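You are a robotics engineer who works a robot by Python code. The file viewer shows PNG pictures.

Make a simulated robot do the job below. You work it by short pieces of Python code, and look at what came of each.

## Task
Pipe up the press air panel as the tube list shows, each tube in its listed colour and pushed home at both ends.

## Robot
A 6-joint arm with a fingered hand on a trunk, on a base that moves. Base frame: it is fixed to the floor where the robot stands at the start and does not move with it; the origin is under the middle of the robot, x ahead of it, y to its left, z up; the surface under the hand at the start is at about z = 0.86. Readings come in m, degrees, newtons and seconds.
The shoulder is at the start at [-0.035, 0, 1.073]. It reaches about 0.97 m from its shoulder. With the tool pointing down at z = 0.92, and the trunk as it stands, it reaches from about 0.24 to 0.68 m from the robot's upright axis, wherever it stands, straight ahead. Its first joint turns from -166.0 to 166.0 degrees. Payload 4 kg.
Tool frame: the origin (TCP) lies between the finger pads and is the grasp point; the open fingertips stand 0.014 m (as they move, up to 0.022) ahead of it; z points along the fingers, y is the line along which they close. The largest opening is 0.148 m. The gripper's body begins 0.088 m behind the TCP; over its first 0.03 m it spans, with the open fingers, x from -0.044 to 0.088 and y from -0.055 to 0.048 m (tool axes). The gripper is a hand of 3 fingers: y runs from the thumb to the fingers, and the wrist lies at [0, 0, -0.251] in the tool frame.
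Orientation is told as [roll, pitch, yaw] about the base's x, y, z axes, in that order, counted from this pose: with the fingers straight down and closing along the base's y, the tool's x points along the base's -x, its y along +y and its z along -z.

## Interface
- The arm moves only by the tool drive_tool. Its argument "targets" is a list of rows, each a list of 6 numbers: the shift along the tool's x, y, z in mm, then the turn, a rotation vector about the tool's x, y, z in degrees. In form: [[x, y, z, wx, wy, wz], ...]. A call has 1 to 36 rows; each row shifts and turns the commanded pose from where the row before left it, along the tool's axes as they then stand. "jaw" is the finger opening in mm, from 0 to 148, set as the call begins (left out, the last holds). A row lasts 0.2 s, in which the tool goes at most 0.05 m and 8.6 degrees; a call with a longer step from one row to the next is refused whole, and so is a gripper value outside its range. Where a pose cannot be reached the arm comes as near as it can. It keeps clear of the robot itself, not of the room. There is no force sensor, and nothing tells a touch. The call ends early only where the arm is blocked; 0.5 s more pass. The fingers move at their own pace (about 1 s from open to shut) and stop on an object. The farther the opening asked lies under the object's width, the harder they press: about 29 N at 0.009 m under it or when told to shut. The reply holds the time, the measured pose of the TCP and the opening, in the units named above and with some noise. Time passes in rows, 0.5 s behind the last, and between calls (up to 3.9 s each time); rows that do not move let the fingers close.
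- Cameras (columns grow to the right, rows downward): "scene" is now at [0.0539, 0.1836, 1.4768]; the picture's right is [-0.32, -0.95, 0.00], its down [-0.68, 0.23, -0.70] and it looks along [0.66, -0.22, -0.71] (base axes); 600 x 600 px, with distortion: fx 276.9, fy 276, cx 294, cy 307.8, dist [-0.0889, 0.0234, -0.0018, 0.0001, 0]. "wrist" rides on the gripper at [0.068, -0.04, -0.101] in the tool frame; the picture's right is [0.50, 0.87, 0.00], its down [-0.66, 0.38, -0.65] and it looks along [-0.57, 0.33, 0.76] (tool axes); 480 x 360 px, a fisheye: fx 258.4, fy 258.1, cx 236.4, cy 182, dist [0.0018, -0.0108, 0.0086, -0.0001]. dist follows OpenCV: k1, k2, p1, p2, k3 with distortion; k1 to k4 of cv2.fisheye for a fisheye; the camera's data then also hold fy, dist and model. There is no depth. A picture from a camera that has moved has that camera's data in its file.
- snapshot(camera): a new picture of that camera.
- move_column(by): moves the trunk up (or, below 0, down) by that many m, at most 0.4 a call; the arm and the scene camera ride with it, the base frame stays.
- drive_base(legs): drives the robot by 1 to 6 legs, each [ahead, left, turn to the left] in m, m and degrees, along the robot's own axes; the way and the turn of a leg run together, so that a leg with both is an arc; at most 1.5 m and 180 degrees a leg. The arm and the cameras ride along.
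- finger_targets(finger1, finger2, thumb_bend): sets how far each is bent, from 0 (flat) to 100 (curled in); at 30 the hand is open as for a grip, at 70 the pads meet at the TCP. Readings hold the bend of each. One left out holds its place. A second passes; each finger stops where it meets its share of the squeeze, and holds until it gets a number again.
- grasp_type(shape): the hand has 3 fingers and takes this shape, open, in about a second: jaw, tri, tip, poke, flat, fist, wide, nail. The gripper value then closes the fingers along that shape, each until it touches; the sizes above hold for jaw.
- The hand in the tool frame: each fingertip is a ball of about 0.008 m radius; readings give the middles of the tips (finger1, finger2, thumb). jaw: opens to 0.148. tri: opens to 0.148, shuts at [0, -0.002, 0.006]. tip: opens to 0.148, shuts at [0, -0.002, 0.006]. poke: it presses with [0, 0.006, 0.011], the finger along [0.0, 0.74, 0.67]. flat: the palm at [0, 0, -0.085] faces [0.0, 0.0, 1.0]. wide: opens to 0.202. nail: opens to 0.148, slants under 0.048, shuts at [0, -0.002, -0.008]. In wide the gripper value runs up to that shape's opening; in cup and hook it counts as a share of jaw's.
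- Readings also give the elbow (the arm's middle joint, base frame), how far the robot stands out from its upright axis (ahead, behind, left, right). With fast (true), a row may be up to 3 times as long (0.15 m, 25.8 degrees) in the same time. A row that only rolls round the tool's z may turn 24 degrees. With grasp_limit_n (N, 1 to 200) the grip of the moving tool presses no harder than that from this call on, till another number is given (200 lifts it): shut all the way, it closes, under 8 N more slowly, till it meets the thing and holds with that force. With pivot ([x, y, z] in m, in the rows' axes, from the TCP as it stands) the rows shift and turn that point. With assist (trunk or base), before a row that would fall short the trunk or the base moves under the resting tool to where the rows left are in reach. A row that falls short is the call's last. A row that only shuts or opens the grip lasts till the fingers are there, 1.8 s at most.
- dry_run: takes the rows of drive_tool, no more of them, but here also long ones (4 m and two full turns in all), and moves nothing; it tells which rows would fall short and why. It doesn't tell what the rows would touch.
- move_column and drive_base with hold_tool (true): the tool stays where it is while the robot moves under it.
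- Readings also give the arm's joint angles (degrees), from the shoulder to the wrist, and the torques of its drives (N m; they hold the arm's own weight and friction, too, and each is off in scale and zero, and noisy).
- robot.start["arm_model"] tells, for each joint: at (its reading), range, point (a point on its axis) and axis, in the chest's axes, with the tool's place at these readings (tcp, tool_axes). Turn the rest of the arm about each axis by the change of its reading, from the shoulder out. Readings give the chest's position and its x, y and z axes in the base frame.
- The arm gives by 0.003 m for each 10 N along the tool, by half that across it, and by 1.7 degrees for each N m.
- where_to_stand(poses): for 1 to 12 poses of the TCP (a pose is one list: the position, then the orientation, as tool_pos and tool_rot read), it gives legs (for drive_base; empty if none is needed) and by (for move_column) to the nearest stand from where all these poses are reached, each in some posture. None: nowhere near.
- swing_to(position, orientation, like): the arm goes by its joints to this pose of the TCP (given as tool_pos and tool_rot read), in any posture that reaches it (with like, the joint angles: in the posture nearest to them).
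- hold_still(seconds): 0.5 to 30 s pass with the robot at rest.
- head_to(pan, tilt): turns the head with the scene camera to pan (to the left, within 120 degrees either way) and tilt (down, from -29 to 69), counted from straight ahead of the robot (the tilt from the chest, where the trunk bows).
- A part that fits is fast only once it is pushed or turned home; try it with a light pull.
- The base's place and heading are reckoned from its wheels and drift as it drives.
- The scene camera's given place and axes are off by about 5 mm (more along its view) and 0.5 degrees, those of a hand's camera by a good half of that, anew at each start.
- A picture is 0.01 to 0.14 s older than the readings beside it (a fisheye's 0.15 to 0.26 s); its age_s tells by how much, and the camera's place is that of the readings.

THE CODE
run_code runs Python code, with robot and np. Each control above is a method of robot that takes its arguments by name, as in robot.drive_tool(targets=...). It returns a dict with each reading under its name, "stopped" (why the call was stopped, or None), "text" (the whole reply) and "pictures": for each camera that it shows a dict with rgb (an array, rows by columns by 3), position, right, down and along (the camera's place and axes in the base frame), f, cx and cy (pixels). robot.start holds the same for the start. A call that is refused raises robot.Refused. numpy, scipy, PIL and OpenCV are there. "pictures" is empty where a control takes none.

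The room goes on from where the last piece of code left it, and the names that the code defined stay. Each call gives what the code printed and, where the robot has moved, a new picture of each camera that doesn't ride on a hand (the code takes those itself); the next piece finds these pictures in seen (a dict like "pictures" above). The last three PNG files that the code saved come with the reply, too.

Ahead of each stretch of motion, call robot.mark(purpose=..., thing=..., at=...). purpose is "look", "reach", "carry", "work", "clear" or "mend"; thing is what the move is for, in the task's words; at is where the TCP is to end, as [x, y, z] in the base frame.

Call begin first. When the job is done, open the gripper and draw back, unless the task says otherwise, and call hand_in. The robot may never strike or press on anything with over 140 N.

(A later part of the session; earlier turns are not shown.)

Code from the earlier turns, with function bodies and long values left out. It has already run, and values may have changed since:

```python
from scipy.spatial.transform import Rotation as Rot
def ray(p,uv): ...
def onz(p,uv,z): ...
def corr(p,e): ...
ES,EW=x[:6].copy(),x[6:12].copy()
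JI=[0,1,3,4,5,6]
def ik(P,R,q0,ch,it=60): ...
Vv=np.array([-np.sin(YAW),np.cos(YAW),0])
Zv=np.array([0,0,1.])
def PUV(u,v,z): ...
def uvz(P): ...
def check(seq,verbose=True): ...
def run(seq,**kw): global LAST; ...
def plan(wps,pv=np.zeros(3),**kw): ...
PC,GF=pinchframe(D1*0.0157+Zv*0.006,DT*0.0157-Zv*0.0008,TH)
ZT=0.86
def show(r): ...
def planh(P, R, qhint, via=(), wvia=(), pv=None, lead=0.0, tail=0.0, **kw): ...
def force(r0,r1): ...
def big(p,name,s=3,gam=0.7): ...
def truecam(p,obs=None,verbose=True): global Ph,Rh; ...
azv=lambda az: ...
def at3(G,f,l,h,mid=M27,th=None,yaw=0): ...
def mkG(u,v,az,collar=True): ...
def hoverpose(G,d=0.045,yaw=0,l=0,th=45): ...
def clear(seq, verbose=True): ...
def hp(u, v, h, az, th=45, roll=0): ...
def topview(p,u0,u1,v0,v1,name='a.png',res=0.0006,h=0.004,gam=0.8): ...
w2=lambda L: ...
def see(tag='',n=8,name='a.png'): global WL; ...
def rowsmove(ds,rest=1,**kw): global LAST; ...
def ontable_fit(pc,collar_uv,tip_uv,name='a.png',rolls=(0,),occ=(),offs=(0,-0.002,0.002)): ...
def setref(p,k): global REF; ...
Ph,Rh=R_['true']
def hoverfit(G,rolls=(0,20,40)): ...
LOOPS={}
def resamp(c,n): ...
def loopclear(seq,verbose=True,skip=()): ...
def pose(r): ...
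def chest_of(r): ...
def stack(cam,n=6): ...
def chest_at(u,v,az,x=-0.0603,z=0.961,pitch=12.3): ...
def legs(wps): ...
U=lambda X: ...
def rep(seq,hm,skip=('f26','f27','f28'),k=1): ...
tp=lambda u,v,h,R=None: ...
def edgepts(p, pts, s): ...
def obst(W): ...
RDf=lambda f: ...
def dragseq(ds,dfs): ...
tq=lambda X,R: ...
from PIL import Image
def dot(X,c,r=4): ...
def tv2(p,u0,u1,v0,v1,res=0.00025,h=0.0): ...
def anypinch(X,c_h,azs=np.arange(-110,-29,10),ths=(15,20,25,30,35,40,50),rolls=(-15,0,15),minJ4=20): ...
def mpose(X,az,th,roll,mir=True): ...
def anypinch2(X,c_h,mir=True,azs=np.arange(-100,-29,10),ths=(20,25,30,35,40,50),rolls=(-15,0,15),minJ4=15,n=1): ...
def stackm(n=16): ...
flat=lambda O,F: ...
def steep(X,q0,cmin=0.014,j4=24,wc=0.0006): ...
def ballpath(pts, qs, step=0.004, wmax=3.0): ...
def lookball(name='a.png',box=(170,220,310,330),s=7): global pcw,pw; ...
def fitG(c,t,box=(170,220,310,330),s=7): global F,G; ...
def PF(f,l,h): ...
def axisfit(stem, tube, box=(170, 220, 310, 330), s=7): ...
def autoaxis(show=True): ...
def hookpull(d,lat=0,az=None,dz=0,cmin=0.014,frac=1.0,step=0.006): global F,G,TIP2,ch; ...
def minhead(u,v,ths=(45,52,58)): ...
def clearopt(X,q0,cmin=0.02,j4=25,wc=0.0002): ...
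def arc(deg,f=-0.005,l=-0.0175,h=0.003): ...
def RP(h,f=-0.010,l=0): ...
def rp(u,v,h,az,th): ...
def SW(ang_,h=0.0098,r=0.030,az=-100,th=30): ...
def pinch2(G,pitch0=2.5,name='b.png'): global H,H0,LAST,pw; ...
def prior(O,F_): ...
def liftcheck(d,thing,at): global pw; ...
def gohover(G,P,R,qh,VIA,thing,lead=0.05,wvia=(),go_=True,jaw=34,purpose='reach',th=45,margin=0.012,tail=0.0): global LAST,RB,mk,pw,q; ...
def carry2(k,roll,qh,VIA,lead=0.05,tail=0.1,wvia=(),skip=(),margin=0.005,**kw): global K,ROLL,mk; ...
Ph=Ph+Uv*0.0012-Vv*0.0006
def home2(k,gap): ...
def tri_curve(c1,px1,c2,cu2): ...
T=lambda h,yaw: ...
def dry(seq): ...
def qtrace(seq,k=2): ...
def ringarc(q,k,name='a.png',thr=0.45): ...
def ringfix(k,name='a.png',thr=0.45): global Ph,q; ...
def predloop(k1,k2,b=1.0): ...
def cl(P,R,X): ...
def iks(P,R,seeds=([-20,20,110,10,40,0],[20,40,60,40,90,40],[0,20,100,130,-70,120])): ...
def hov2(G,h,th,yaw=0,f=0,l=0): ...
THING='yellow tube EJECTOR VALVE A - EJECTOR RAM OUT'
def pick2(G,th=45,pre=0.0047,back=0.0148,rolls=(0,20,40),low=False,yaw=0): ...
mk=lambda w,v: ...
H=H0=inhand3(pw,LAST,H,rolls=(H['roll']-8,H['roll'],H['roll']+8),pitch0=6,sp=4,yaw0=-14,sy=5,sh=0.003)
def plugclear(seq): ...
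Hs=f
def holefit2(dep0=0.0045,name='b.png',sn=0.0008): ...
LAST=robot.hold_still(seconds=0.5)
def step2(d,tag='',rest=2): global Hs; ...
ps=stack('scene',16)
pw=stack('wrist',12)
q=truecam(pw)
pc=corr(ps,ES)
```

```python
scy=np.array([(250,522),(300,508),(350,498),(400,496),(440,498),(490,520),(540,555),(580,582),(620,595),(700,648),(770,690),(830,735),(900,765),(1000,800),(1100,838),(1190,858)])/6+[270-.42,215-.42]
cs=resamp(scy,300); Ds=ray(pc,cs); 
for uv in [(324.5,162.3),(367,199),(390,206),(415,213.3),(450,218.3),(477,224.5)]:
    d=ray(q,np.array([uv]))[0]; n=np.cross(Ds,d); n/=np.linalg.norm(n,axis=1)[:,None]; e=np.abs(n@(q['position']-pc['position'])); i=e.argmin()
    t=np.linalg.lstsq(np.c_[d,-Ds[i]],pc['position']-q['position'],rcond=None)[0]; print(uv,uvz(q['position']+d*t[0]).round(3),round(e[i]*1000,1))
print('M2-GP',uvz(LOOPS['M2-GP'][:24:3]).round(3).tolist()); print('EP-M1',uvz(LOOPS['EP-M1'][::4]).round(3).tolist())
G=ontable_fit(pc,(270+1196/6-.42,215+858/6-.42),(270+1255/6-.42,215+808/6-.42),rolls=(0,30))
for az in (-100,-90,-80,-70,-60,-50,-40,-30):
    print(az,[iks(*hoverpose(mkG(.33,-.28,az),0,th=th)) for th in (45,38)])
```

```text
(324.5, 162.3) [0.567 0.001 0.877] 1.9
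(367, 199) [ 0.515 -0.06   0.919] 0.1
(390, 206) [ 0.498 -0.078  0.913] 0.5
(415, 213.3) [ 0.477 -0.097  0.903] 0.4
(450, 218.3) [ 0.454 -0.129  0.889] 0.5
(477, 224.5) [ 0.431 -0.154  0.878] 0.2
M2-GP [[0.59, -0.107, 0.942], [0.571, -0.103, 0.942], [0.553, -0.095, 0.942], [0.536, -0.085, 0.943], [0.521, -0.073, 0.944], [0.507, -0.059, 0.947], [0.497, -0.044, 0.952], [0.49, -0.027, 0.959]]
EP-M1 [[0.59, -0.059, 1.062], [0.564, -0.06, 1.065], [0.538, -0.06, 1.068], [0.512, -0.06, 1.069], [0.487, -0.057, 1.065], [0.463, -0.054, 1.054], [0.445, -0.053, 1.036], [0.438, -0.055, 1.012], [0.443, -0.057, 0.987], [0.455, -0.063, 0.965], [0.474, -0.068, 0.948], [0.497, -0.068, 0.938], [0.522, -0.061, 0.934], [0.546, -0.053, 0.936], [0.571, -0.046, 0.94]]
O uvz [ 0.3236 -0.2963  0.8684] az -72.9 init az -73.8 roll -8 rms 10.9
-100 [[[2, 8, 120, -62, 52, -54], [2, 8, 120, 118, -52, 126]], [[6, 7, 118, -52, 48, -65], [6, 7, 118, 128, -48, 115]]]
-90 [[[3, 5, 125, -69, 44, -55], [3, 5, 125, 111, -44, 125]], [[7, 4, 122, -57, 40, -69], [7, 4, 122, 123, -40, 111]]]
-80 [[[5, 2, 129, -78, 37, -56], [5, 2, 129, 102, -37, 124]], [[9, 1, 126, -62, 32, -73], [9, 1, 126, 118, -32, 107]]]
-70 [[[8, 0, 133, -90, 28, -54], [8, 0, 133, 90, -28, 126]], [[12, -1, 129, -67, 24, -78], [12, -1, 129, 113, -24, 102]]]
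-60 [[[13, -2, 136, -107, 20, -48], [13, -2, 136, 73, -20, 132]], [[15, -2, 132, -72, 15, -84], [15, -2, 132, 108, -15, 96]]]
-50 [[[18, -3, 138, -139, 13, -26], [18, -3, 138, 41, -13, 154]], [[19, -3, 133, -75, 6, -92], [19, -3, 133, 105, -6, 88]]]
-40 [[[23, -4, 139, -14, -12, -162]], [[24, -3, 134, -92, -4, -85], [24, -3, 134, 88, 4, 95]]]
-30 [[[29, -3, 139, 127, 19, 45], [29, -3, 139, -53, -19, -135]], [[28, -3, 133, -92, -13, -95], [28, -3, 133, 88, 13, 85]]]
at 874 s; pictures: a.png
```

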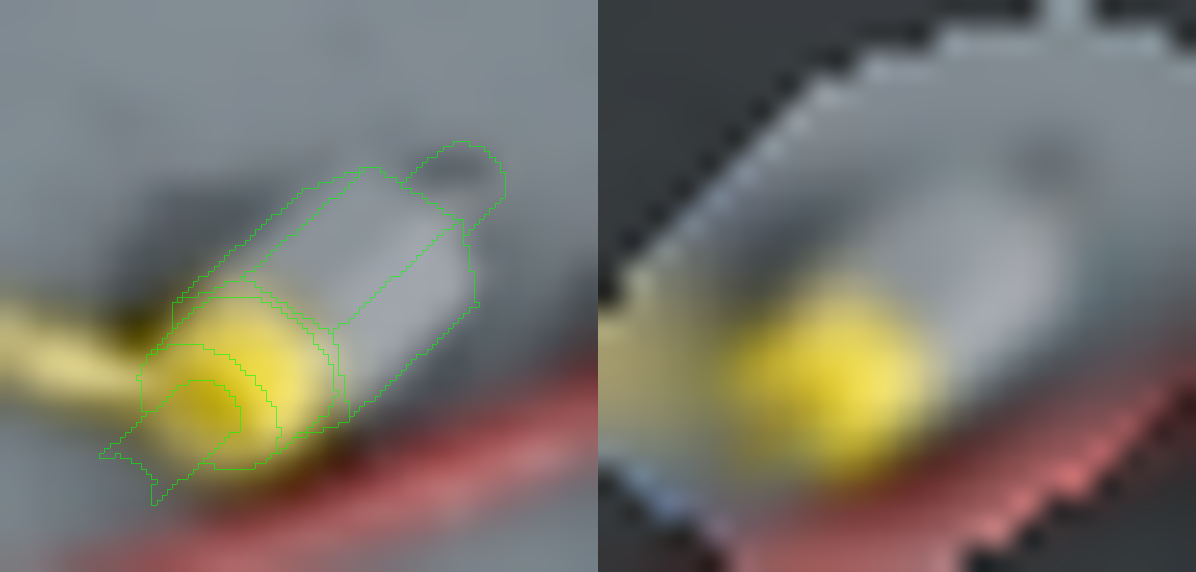

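```python
YEL=np.array([PUV(*p_) for p_ in [(.567,0,.877),(.54,-.04,.915),(.515,-.06,.919),(.498,-.078,.913),(.477,-.097,.903),(.454,-.129,.889),(.431,-.154,.878),(.39,-.193,.864)]]); LOOPS['y2']=resamp(YEL,40)
Gy=dict(G); G=mkG(.3160,-.270,-76); P,R=hoverpose(G,0.045,th=38); print(iks(P,R)); print(uvz(pose(LAST)[0]+pose(LAST)[1]@PC))
VIA=[PUV(.53,-.15,1.075),PUV(.42,-.25,1.04),PUV(.34,-.28,.96)]
for wv in ((),):
    sq=planh(P,R,np.array([10,-3,127,120,-25,102.]),via=VIA,lead=0.1,tail=0.05,wvia=wv,w=7.5,v=0.04); print(check(sq),clear(sq),loopclear(sq),dry(sq)); qtrace(sq)
```

```text
[[6, -8, 131, -58, 35, -80], [6, -8, 131, 122, -35, 100]]
[ 0.6    -0.1085  1.0607]
rows 18 ok True ikerr 0.0 qend [  6.  -8. 131. 122. -35. 100.] min [  6. -18.  77.  51. -35. 100.] max [ 21.  14. 133. 122.  63. 126.] step [3. 5. 8. 9. 8. 5.] zmin 0.8985 umax 0.603
panel clearance mm 18.8 (0, 'f21')
loop EP-M1 25 mm (0, 'f2', [0.564, -0.06, 1.065])
True 0.018786232416112658 0.0253762907171593 True
0 [ 11.  13.  78.  51.  63. 126.] [ 0.592 -0.112  1.064] az 17 el -1
2 [ 15.   5.  90.  55.  57. 125.] [ 0.55  -0.136  1.074] az 8 el 0
4 [ 18.  -4. 104.  64.  45. 122.] [ 0.516 -0.161  1.074] az -5 el 5
6 [ 20. -10. 115.  72.  33. 118.] [ 0.482 -0.194  1.067] az -19 el 8
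8 [ 21. -15. 123.  81.  21. 115.] [ 0.446 -0.23   1.053] az -33 el 9
10 [ 19. -17. 129.  92.   6. 112.] [ 0.407 -0.257  1.032] az -47 el 9
12 [ 16. -17. 132. 104.  -9. 107.] [ 0.367 -0.277  0.994] az -59 el 5
14 [ 11. -13. 132. 114. -24. 103.] [ 0.335 -0.278  0.952] az -70 el -1
16 [  6.  -8. 130. 122. -35. 100.] [ 0.316 -0.263  0.915] az -76 el -6
17 [  6.  -8. 131. 122. -35. 100.] [ 0.313 -0.259  0.908] az -76 el -7
at 874 s; pictures: scene
```

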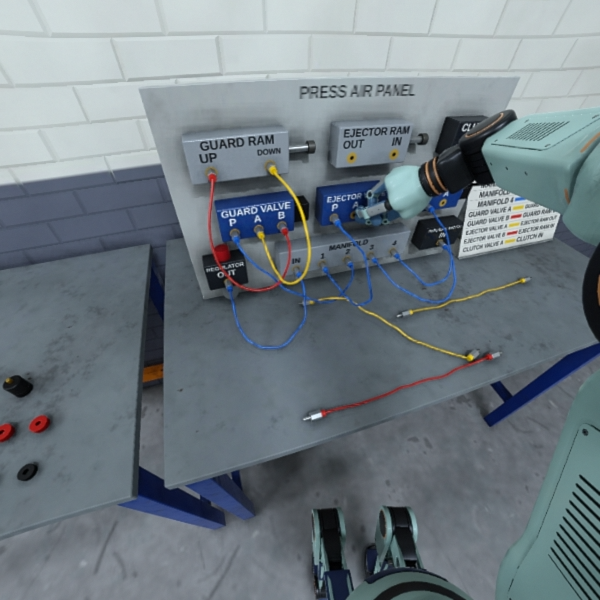

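```python
gohover(G,P,R,[6,-8,131,122,-35,100],VIA,THING,lead=0.1,tail=0.05,th=38,jaw=None,purpose='mend')
G=hoverfit(Gy); show(LAST)
Image.fromarray(tv2(q,0.26,0.42,-0.39,-0.18,res=0.0002,h=0.004)).save('b.png')
```

```text
rows 18 ok True ikerr 0.0 qend [  6.  -8. 131. 122. -35. 100.] min [  6. -18.  77.  51. -35. 100.] max [ 21.  14. 133. 122.  63. 126.] step [3. 5. 8. 9. 8. 5.] zmin 0.8985 umax 0.603
panel clearance mm 18.8 (0, 'f21')
loop EP-M1 25 mm (0, 'f2', [0.564, -0.06, 1.065])
loops 0.025
t 877.2 err mm [ 73.5  18.6 110.4] deg 33.94 q [17.6, -17.8, 0.0, 131.2, 100.7, 0.9, 105.7]
6]
out of reach, approached as far as the arm can: row 12 (row 12: the arm can't take that pose from this posture; short by 0.007 m and 2.0 degrees)
joints allow a turn about the tool's z of: [130.0, -340.0]
trunk travel left (down, up): [-0.112, 0.205]
robot x, y, heading: [-0.0009, -0.0002, -0.0]
stands out: [0.465, 0.318, 0.335, 0.26]
chest position: [-0.064, 0.0013, 0.9686]
chest axes: [[0.9776, 0.0, -0.2107], [0
Traceback (most recent call last):
  File "code572", line 1, in <module>
    gohover(G,P,R,[6,-8,131,122,-35,100],VIA,THING,lead=0.1,tail=0.05,th=38,jaw=None,purpose='mend')
    ~~~~~~~^^^^^^^^^^^^^^^^^^^^^^^^^^^^^^^^^^^^^^^^^^^^^^^^^^^^^^^^^^^^^^^^^^^^^^^^^^^^^^^^^^^^^^^^^
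  File "code484", line 9, in gohover
    go(mk,rest=0,**({'jaw':jaw} if jaw else {})); LAST=robot.finger_targets(finger1=63,finger2=63,thumb_bend=100); RB=LAST
    ~~^^^^^^^^^^^^^^^^^^^^^^^^^^^^^^^^^^^^^^^^^^
  File "code205", line 8, in go
    if np.linalg.norm(pose(r)[0]-seq[-1][0])>0.008: print(r['text'][380:800]); raise RuntimeError('fell short')
                                                                               ^^^^^^^^^^^^^^^^^^^^^^^^^^^^^^^^
RuntimeError: fell short
at 877 s; pictures: scene
```

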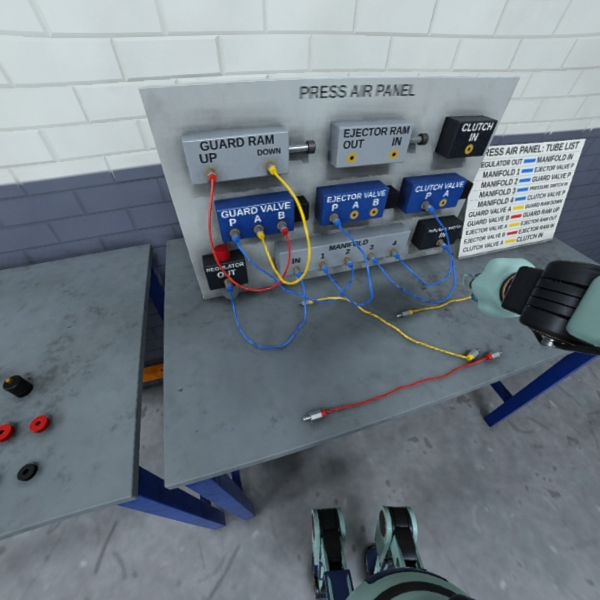

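```python
def qrows(seq):
    ch=chest_of(LAST); qq=np.array(LAST['joint angles'])[JI]; Pp,Rp=pose(LAST); out=[]
    for P_,R_ in seq:
        for f in (0.25,0.5,0.75,1):
            qq,e=ik(Pp+(P_-Pp)*f,Rp@Rot.from_rotvec(f*Rot.from_matrix(Rp.T@R_).as_rotvec()).as_matrix(),qq,ch)
        Pp,Rp=P_,R_; out.append(qq.copy())
    return np.array(out)
def go(mk,rest=1,hold=0,**kw):
    best=None
    for w,v in ((7.5,0.04),(7.2,0.038),(6.9,0.036),(6.6,0.035),(6.3,0.033),(5.9,0.031),(5.5,0.03),(5.0,0.026),(4.5,0.024)):
        seq=[pose(LAST)]*hold+mk(w,v); m=np.abs(qrows(seq)[:,4]).min()
        if m<2.3: continue
        if dry(seq): break
    else: raise RuntimeError('no path')
    if not check(seq,False): print('my model has doubts'); check(seq)
    r=run(seq+[seq[-1]]*rest,**kw)
    if np.linalg.norm(pose(r)[0]-seq[-1][0])>0.008: print(r['text'][380:800]); raise RuntimeError('fell short')
    return r
sq=planh(P,R,np.array([6,-8,131,122,-35,100.]),via=[PUV(.34,-.28,.96)],lead=0.0,tail=0.05,w=7.5,v=0.04,ramp=1); print(check(sq),dry(sq)); qtrace(sq,1)
```

```text
rows 6 ok True ikerr 0.0 qend [  6.  -8. 131. 122. -35. 100.] min [  6. -18. 131. 101. -35. 100.] max [ 18.  -8. 132. 122.   1. 106.] step [3. 3. 1. 5. 8. 2.] zmin 0.8985 umax 0.4022
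True True
0 [ 17. -17. 132. 104.  -3. 104.] [ 0.381 -0.269  1.009] az -55 el 6
1 [ 16. -16. 132. 107. -10. 104.] [ 0.362 -0.278  0.988] az -60 el 4
2 [ 13. -15. 132. 112. -17. 103.] [ 0.344 -0.281  0.966] az -66 el 1
3 [ 10. -12. 132. 117. -25. 101.] [ 0.33  -0.276  0.943] az -71 el -2
4 [  7.  -9. 131. 121. -32. 100.] [ 0.318 -0.267  0.921] az -75 el -5
5 [  6.  -8. 131. 122. -35. 100.] [ 0.313 -0.259  0.908] az -76 el -7
at 877 s; pictures: scene
```

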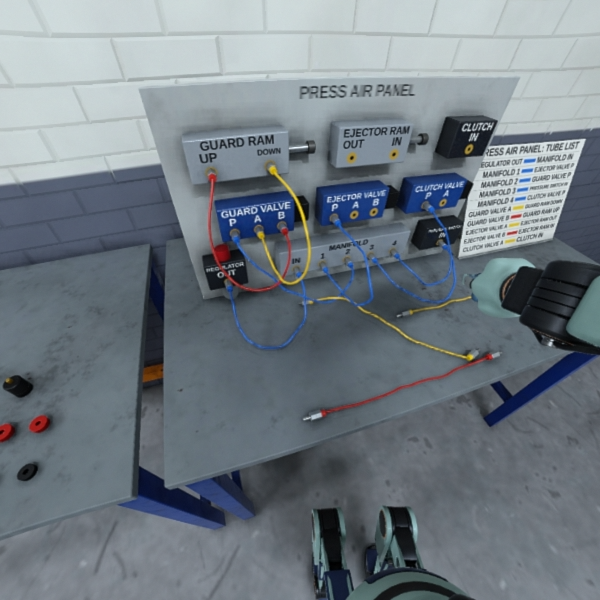

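```python
sq=sq[1:2]+sq[2:] if False else sq
run(sq); LAST=robot.finger_targets(finger1=63,finger2=63,thumb_bend=100); RB=LAST; show(LAST)
pw=stack('wrist',8); big(pw,'w.png',2); q=truecam(pw); G=hoverfit(Gy)
Image.fromarray(tv2(q,0.26,0.42,-0.39,-0.18,res=0.0002,h=0.004)).save('b.png')
```

```text
t 878.9 err mm [ 0.6  0.4 -1.9] deg 0.21 q [5.8, -7.9, 0.0, 131.2, 121.8, -34.1, 100.4]
880.2 fingers [63.0, 63.0, 100.0] [[0.0182, 0.0112, 0.006], [-0.018, 0.0103, 0.0056], [-0.0007, 0.0281, -0.0389]] 0.0369
rings [] true-read uvz mm [-3.3 -2.   0.1] deg 0.26
O uvz [ 0.3238 -0.2962  0.8685] az -73.4 init az -73.0 roll 30 rms 2.9
tips in plug frame (fwd,left,up) [[-40.9, -20.5, 36.1], [-38.9, 15.7, 37.0]] hand yaw vs plug -2.4
at 880 s; pictures: scene, w.png, a.png, b.png
```

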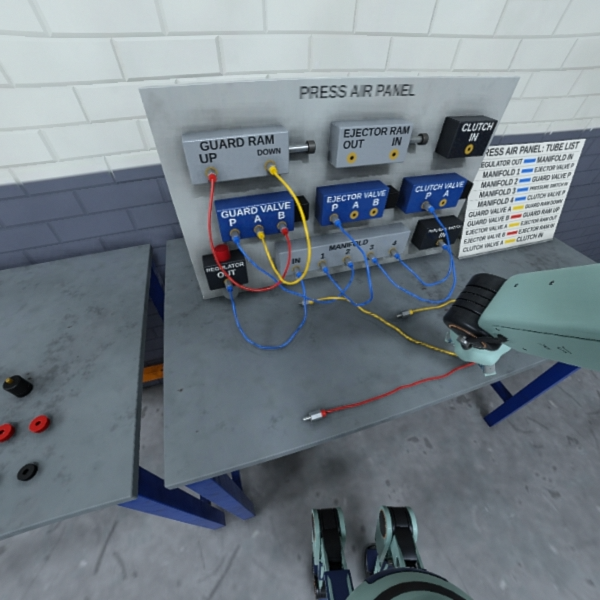

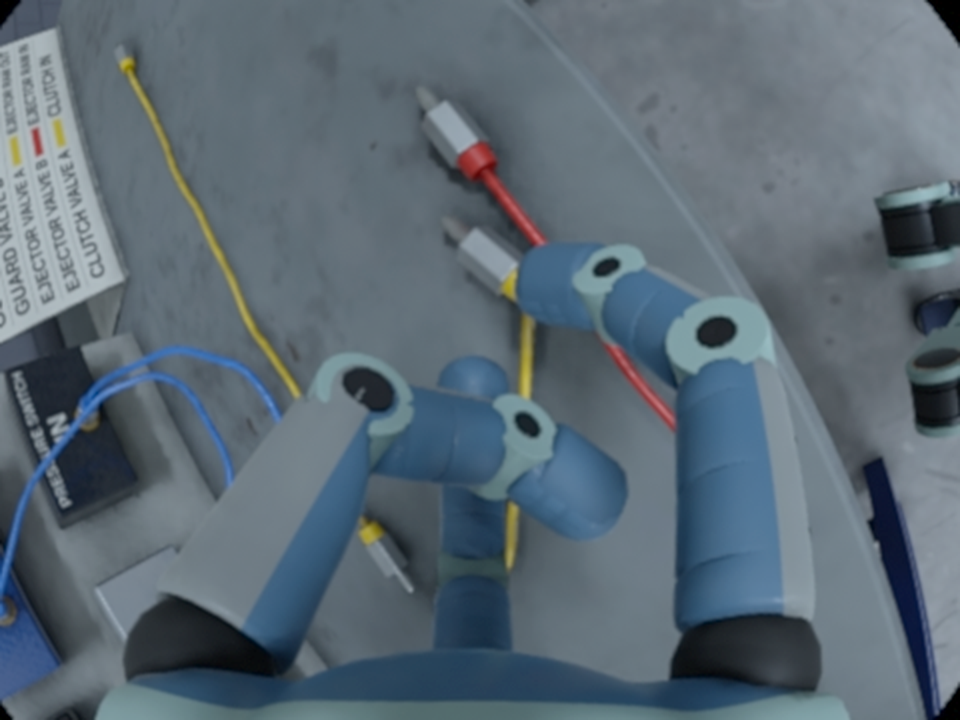

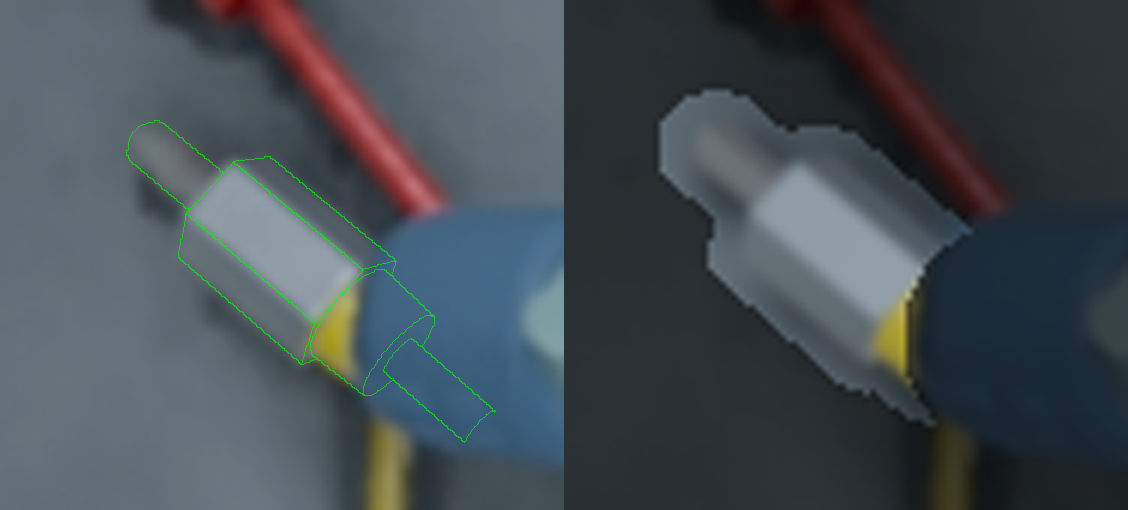

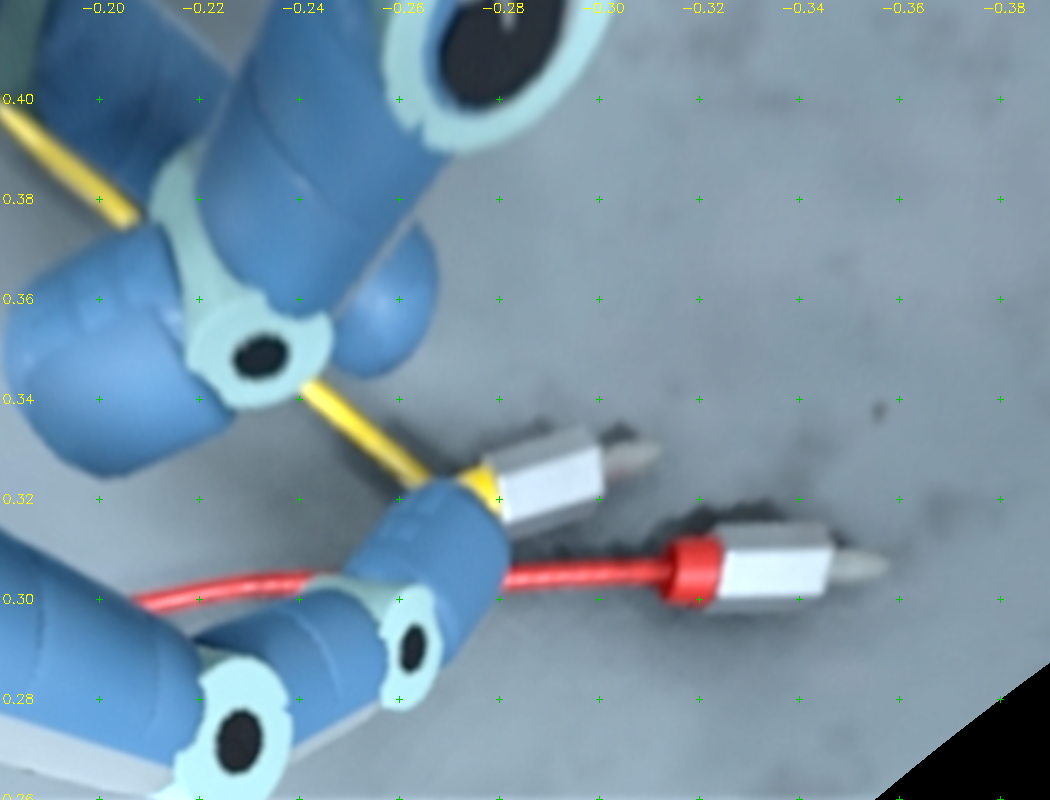

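```python
ft=np.array(LAST['fingertips']); mid=(ft[0]+ft[1])/2; mid[0]=0; mid[2]=0.006
T=lambda f,l,h: at3(G,f,l,h,mid=mid,th=38,yaw=-4)
seq=plan([T(-0.021,0,0.024),T(-0.019,0.001,0.0145)],mid,w=6,v=0.016,ramp=1)+[T(-0.0185,l,0.0143) for l in (0.006,0.011,0.016,0.020)]+[T(-0.018,0.0175,0.016)]
print(check(seq),dry(seq)); run(seq+[seq[-1]]); print(force(RB,LAST))
pw=stack('wrist',8); big(pw,'w.png',2); q=truecam(pw); Image.fromarray(tv2(q,0.28,0.39,-0.36,-0.22,res=0.00015,h=0.005)).save('b.png')
```

```text
rows 9 ok True ikerr 0.0 qend [  6.  -0. 127. 118. -33. 106.] min [  6.  -8. 127. 117. -34. 100.] max [  8.  -0. 131. 122. -32. 107.] step [1. 2. 1. 2. 1. 3.] zmin 0.8678 umax 0.3847
True True
t 882.4 err mm [-2.2 -0.2  1. ] deg 0.35 q [5.9, -0.5, 0.0, 127.0, 118.7, -33.7, 105.7]
[-1.4  2.3  3.5]
rings [] true-read uvz mm [-0.4 -1.6  0.5] deg 0.23
at 883 s; pictures: scene, w.png, b.png
```

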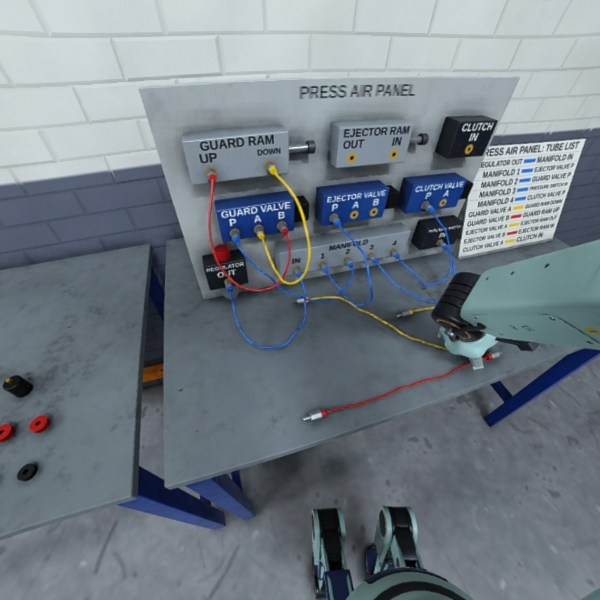

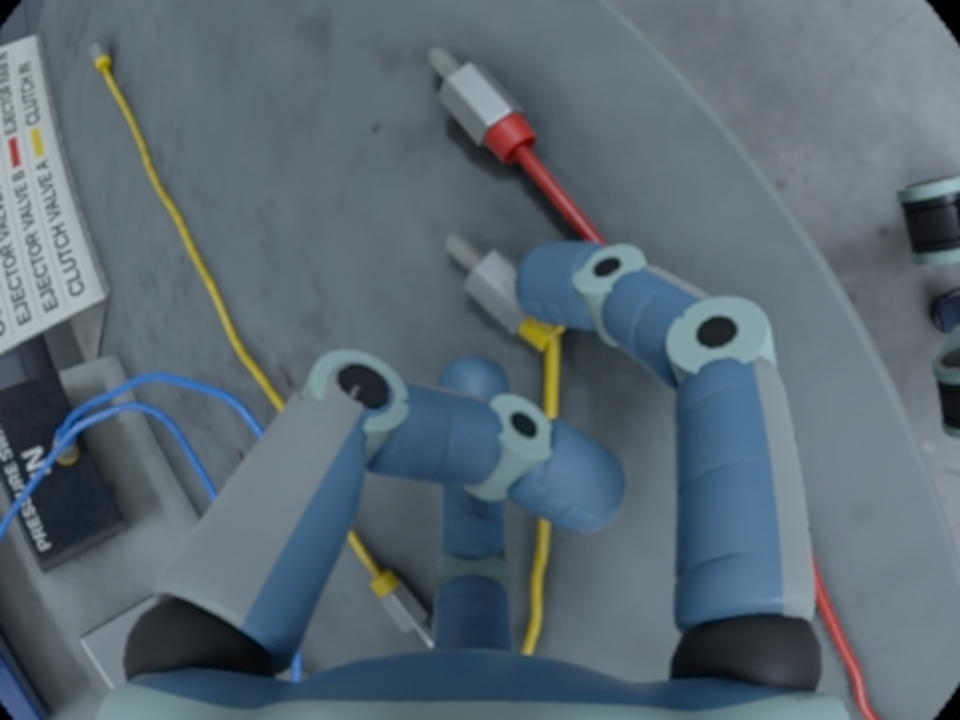

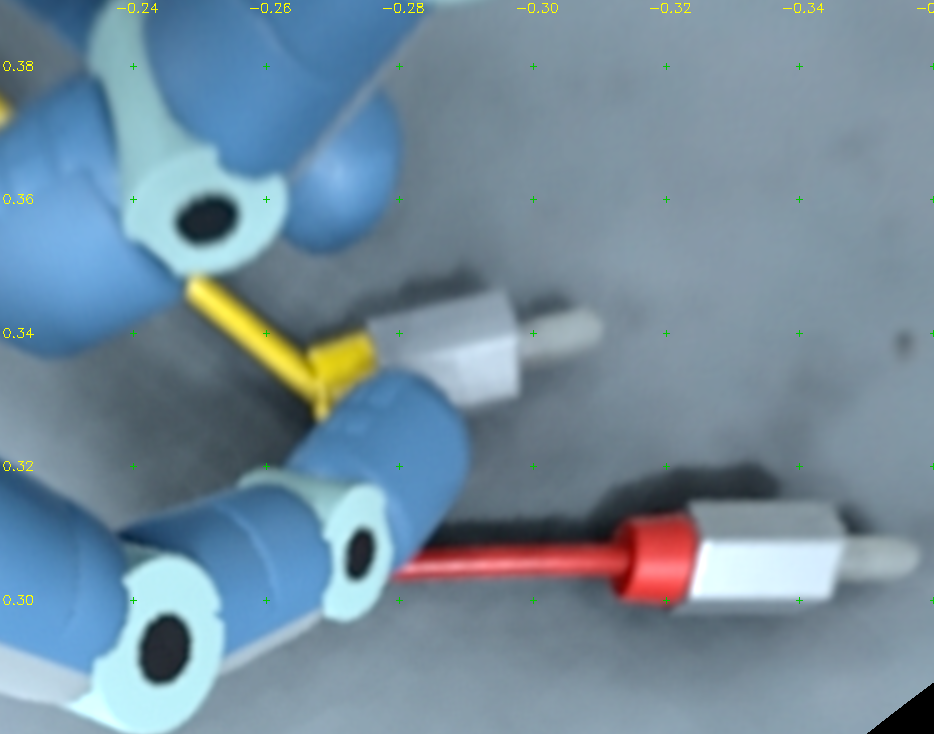

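```python
G=hoverfit(dict(O=PUV(.3368,-.2955,ZT+.007),a=azv(-76),roll=0)); RB=LAST
G=pick2(G,th=37,low=True)
```

```text
O uvz [ 0.3358 -0.2945  0.8685] az -78.3 init az -76.0 roll -20 rms 4.2
tips in plug frame (fwd,left,up) [[-21.0, -13.5, 10.2], [-20.8, 22.7, 11.0]] hand yaw vs plug 0.4
t 884.3 err mm [1.9 0.3 5. ] deg 0.12 q [7.4, 0.7, 0.0, 126.9, 118.7, -32.1, 105.5]
bench force [ -0.6   0.4 -16. ]
rings [] true-read uvz mm [-1.4  0.4  0.3] deg 0.2
O uvz [ 0.3366 -0.2934  0.8688] az -77.7 init az -77.8 roll -15 rms 4.6
tips in plug frame (fwd,left,up) [[-13.9, -17.5, 1.7], [-14.1, 17.3, 1.7]] hand yaw vs plug -0.6
NOT CLOSED
at 884 s; pictures: scene, a.png
```

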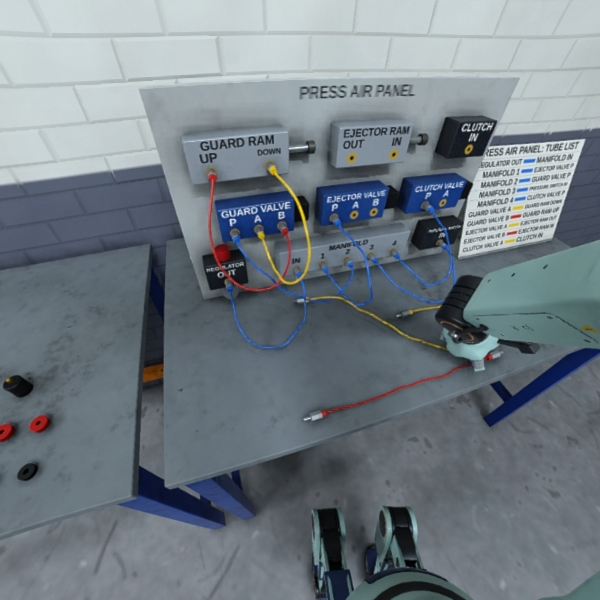

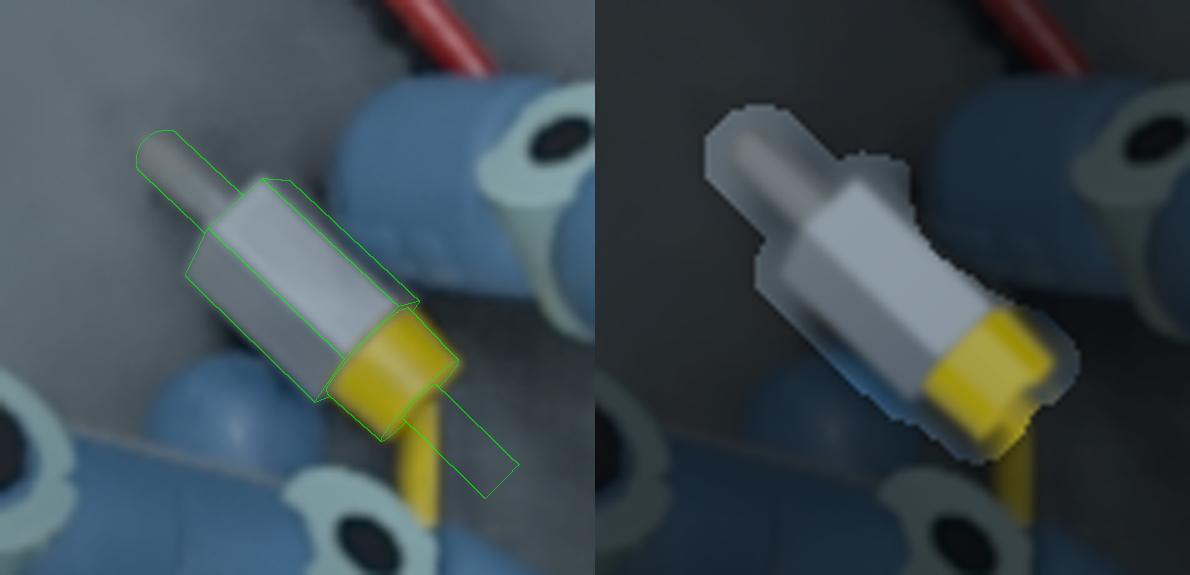

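```python
pinch2(G,pitch0=9.3)
```

```text
885.1 fingers [67.0, 67.0, 100.0] [[0.0132, 0.0036, 0.0059], [-0.0129, 0.0038, 0.0064], [0.0012, 0.0276, -0.038]] 0.0369
pitch before 8.1 F [-0.5  0.8 -3.5]
pinch in plug frame mm [-12.7   0.1   0.9] yaw,pitch [1.4 8.3] roll 38 tip(G) [29.8  0.4  5.9] rms 5.05
at 885 s; pictures: scene, b.png
```

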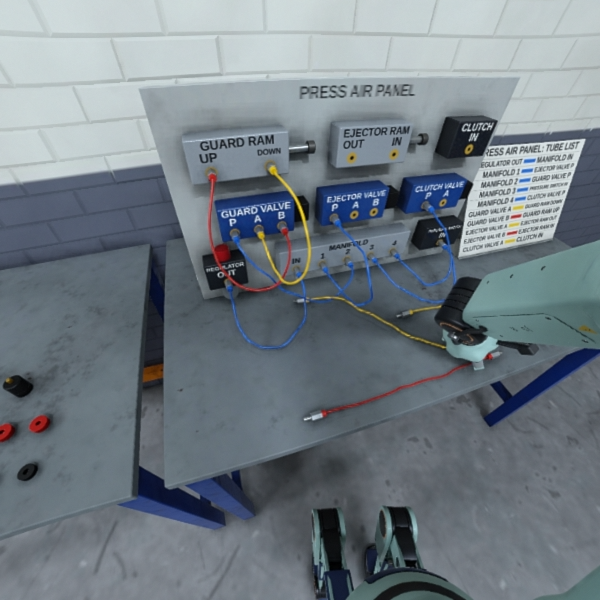

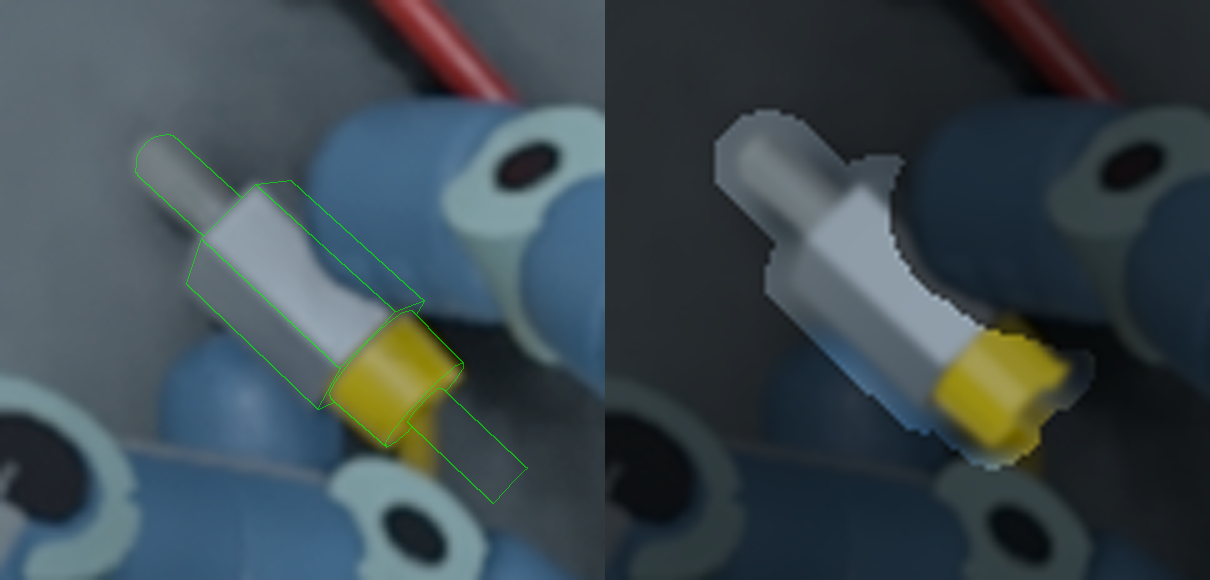

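```python
LOOPS.pop('y2'); pvc=H['O']-H['a']*0.028
robot.mark(purpose='mend',thing=THING,at=hp(.345,-.575,.007,-90,38)[0].round(3).tolist())
print(iks(*hp(.345,-.575,.007,-90,38)))
rowsmove([Zv*.004,Zv*.006-Vv*.002,Zv*.007-Vv*.004],rest=0); show(LAST); ft=np.array(LAST['fingertips'])
if np.linalg.norm(ft[0]-ft[1])>0.024 and abs(ft[0,1]-ft[1,1])<0.005:
    mk=lambda w,v: plan([hp(.325,-.30,.07,-88,38),hp(.315,-.33,.10,-95,38)],pvc,w=w,v=v*0.55)
    print(loopclear(mk(7.5,.04))); go(mk,rest=1); show(LAST)
    ps=stack('scene',8); Image.fromarray(ps['rgb'][215:380,270:510]).resize((1440,990),Image.BICUBIC).save('b.png'); pw=stack('wrist',4); big(pw,'w.png',2)
```

```text
[[35, 31, 80, -32, 33, -116], [35, 31, 80, 148, -33, 64]]
886.3 fingers [66.0, 66.0, 100.0] [[0.0134, 0.0053, 0.0068], [-0.0132, 0.0062, 0.0069], [0.0012, 0.0276, -0.038]] 0.0368
0.10016098180053501
t 888.4 err mm [1.4 0.  1.4] deg 0.36 q [14.3, -1.3, 0.0, 112.1, 136.8, -48.0, 91.4]
888.4 fingers [66.0, 66.0, 100.0] [[0.0132, 0.0056, 0.0054], [-0.0132, 0.0062, 0.0069], [0.0012, 0.0276, -0.038]] 0.0367
at 889 s; pictures: scene, b.png, w.png
```

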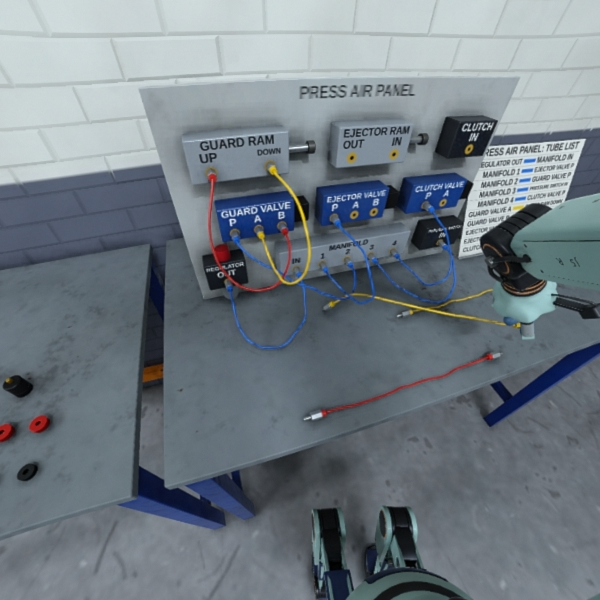

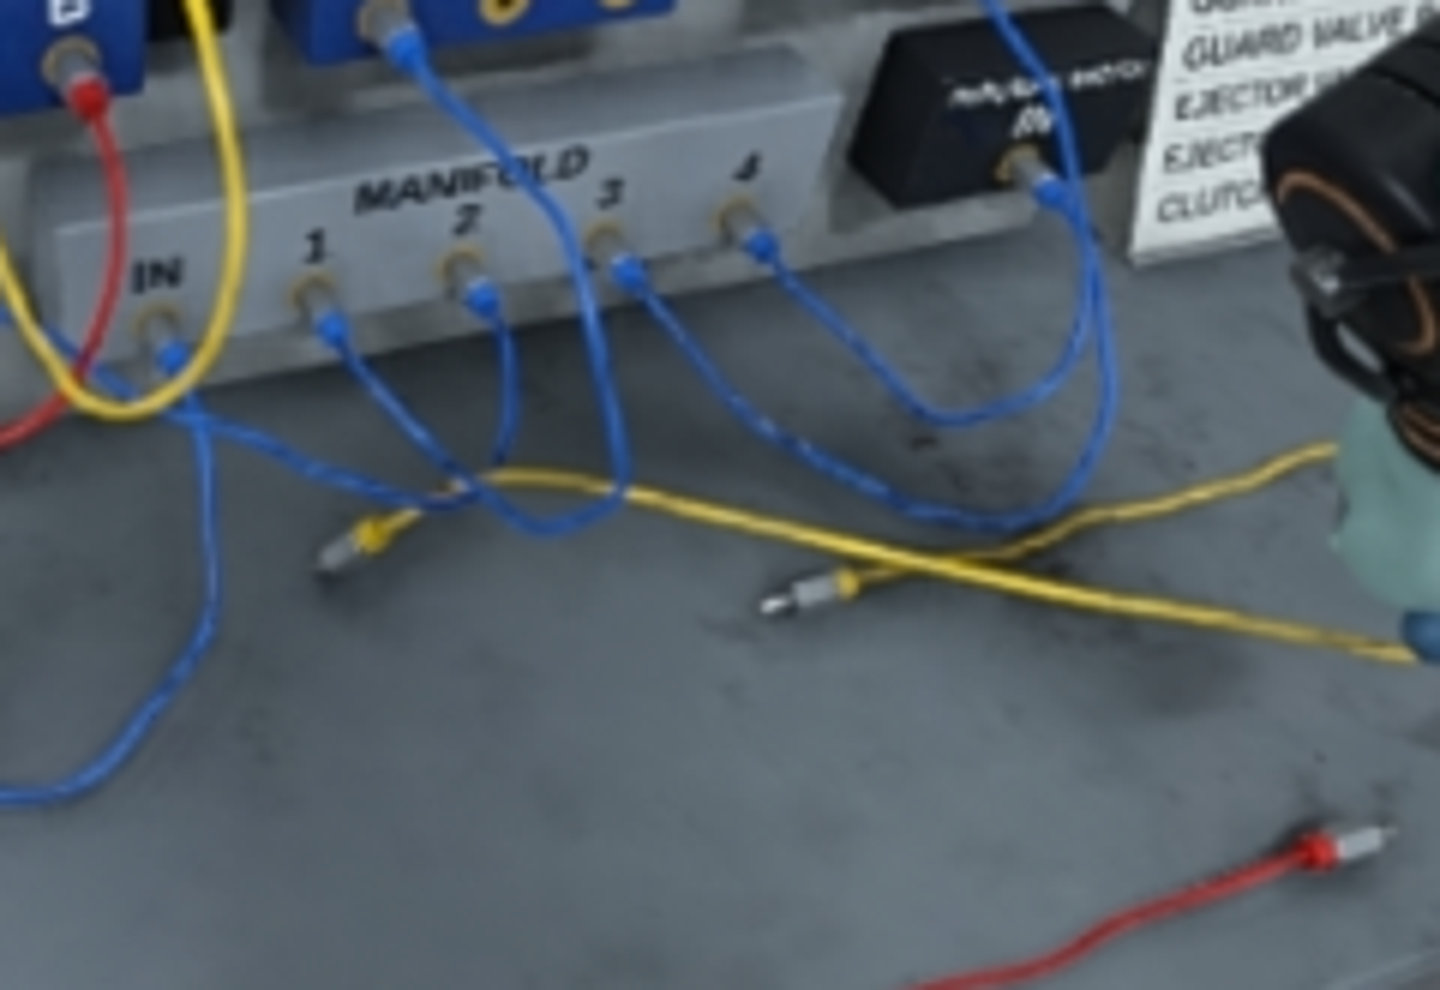

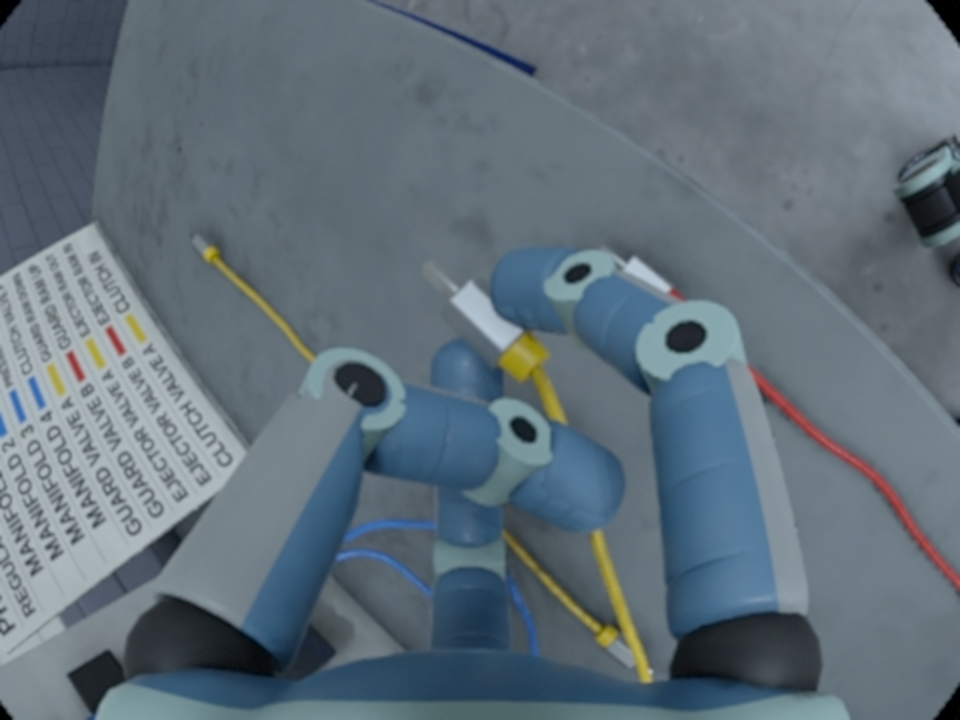

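```python
RB=LAST
mk=lambda w,v: plan([hp(.305,-.395,.115,-97,38)],pvc,w=w,v=v*0.3)
go(mk,rest=1); show(LAST); print(force(RB,LAST))
ps=stack('scene',4); Image.fromarray(ps['rgb'][215:380,270:510]).resize((1440,990),Image.BICUBIC).save('b.png')
```

```text
t 890.8 err mm [ 0.3  0.2 -0.2] deg 0.48 q [22.9, 2.6, 0.0, 105.2, 141.1, -46.2, 82.8]
890.8 fingers [66.0, 66.0, 100.0] [[0.0132, 0.0056, 0.0054], [-0.0132, 0.0062, 0.0069], [0.0012, 0.0276, -0.038]] 0.0367
[-0.  -1.   1.1]
at 891 s; pictures: scene, b.png
```

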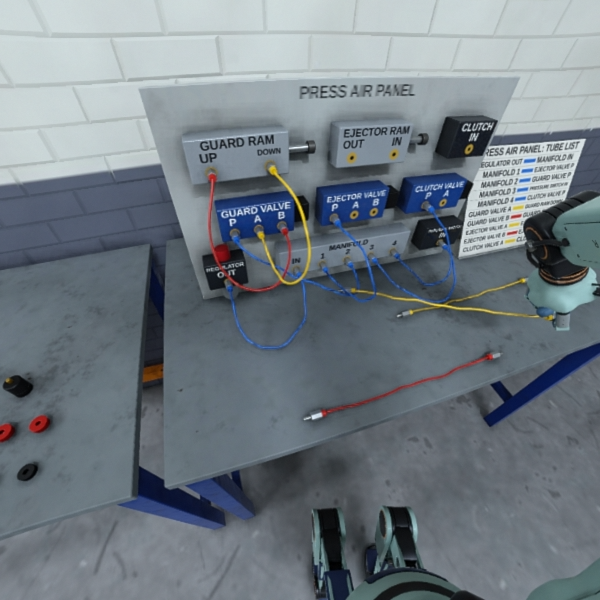

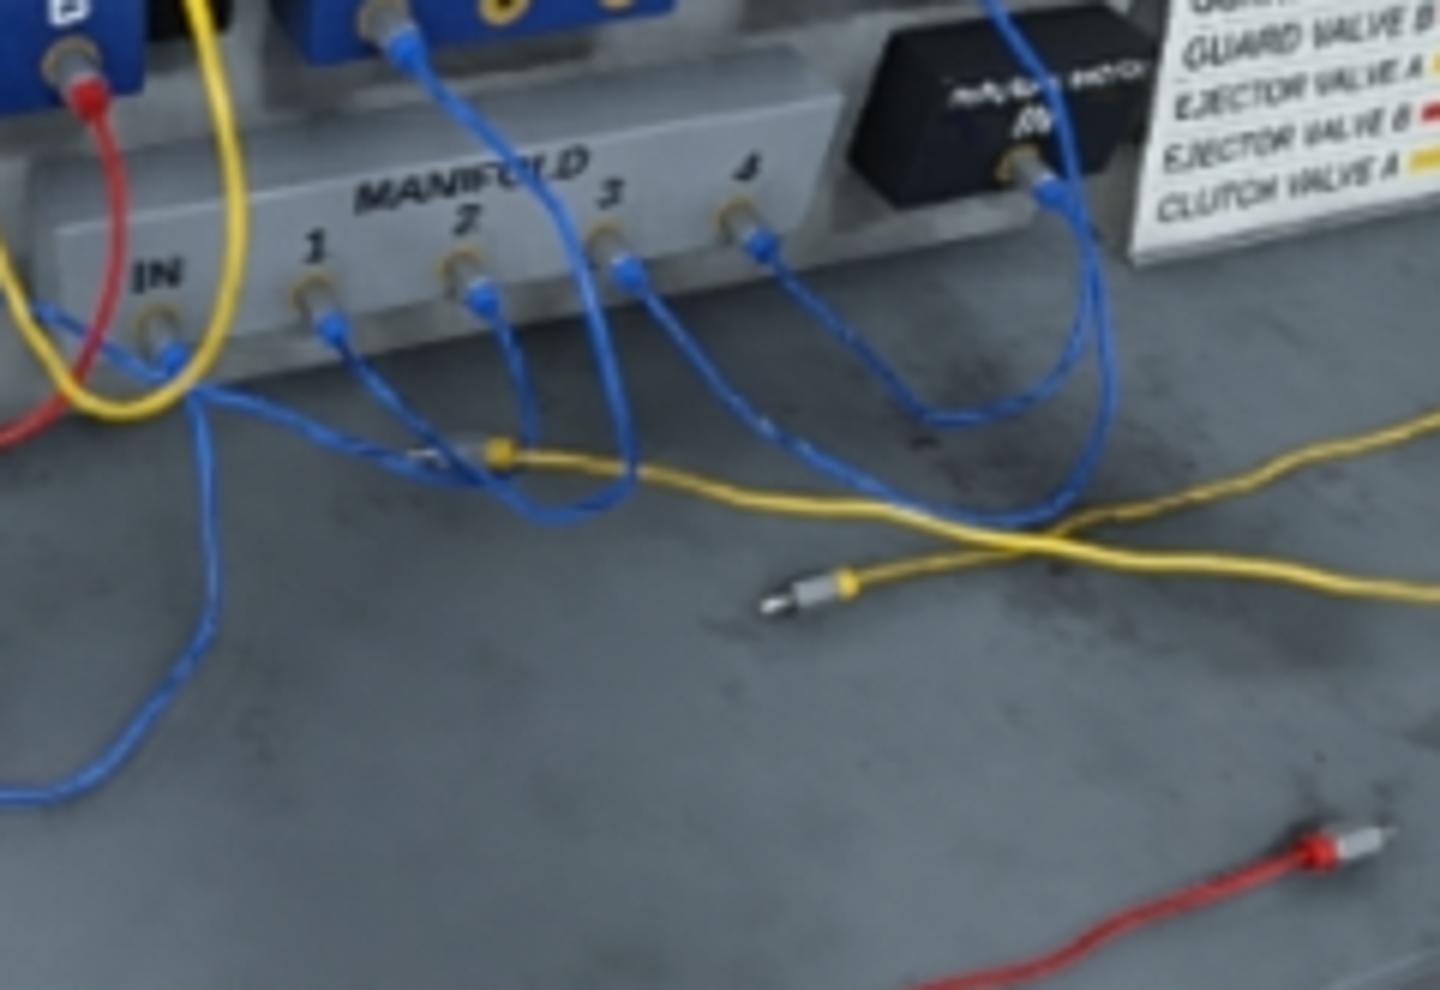

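```python
mk=lambda w,v: plan([hp(.298,-.422,.122,-97,38)],pvc,w=w,v=v*0.2,ramp=1)
go(mk,rest=1); show(LAST); print(force(RB,LAST))
ps=stack('scene',4); Image.fromarray(ps['rgb'][215:380,270:510]).resize((1440,990),Image.BICUBIC).save('b.png')
```

```text
t 892.9 err mm [-1.2 -0.8 -0.3] deg 0.29 q [26.5, 4.2, 0.0, 102.0, 143.6, -45.7, 77.4]
892.9 fingers [66.0, 66.0, 100.0] [[0.0139, 0.0072, 0.0056], [-0.0143, 0.0067, 0.0068], [0.0012, 0.0276, -0.038]] 0.0366
[0.1 0.4 2.3]
at 893 s; pictures: scene, b.png
```

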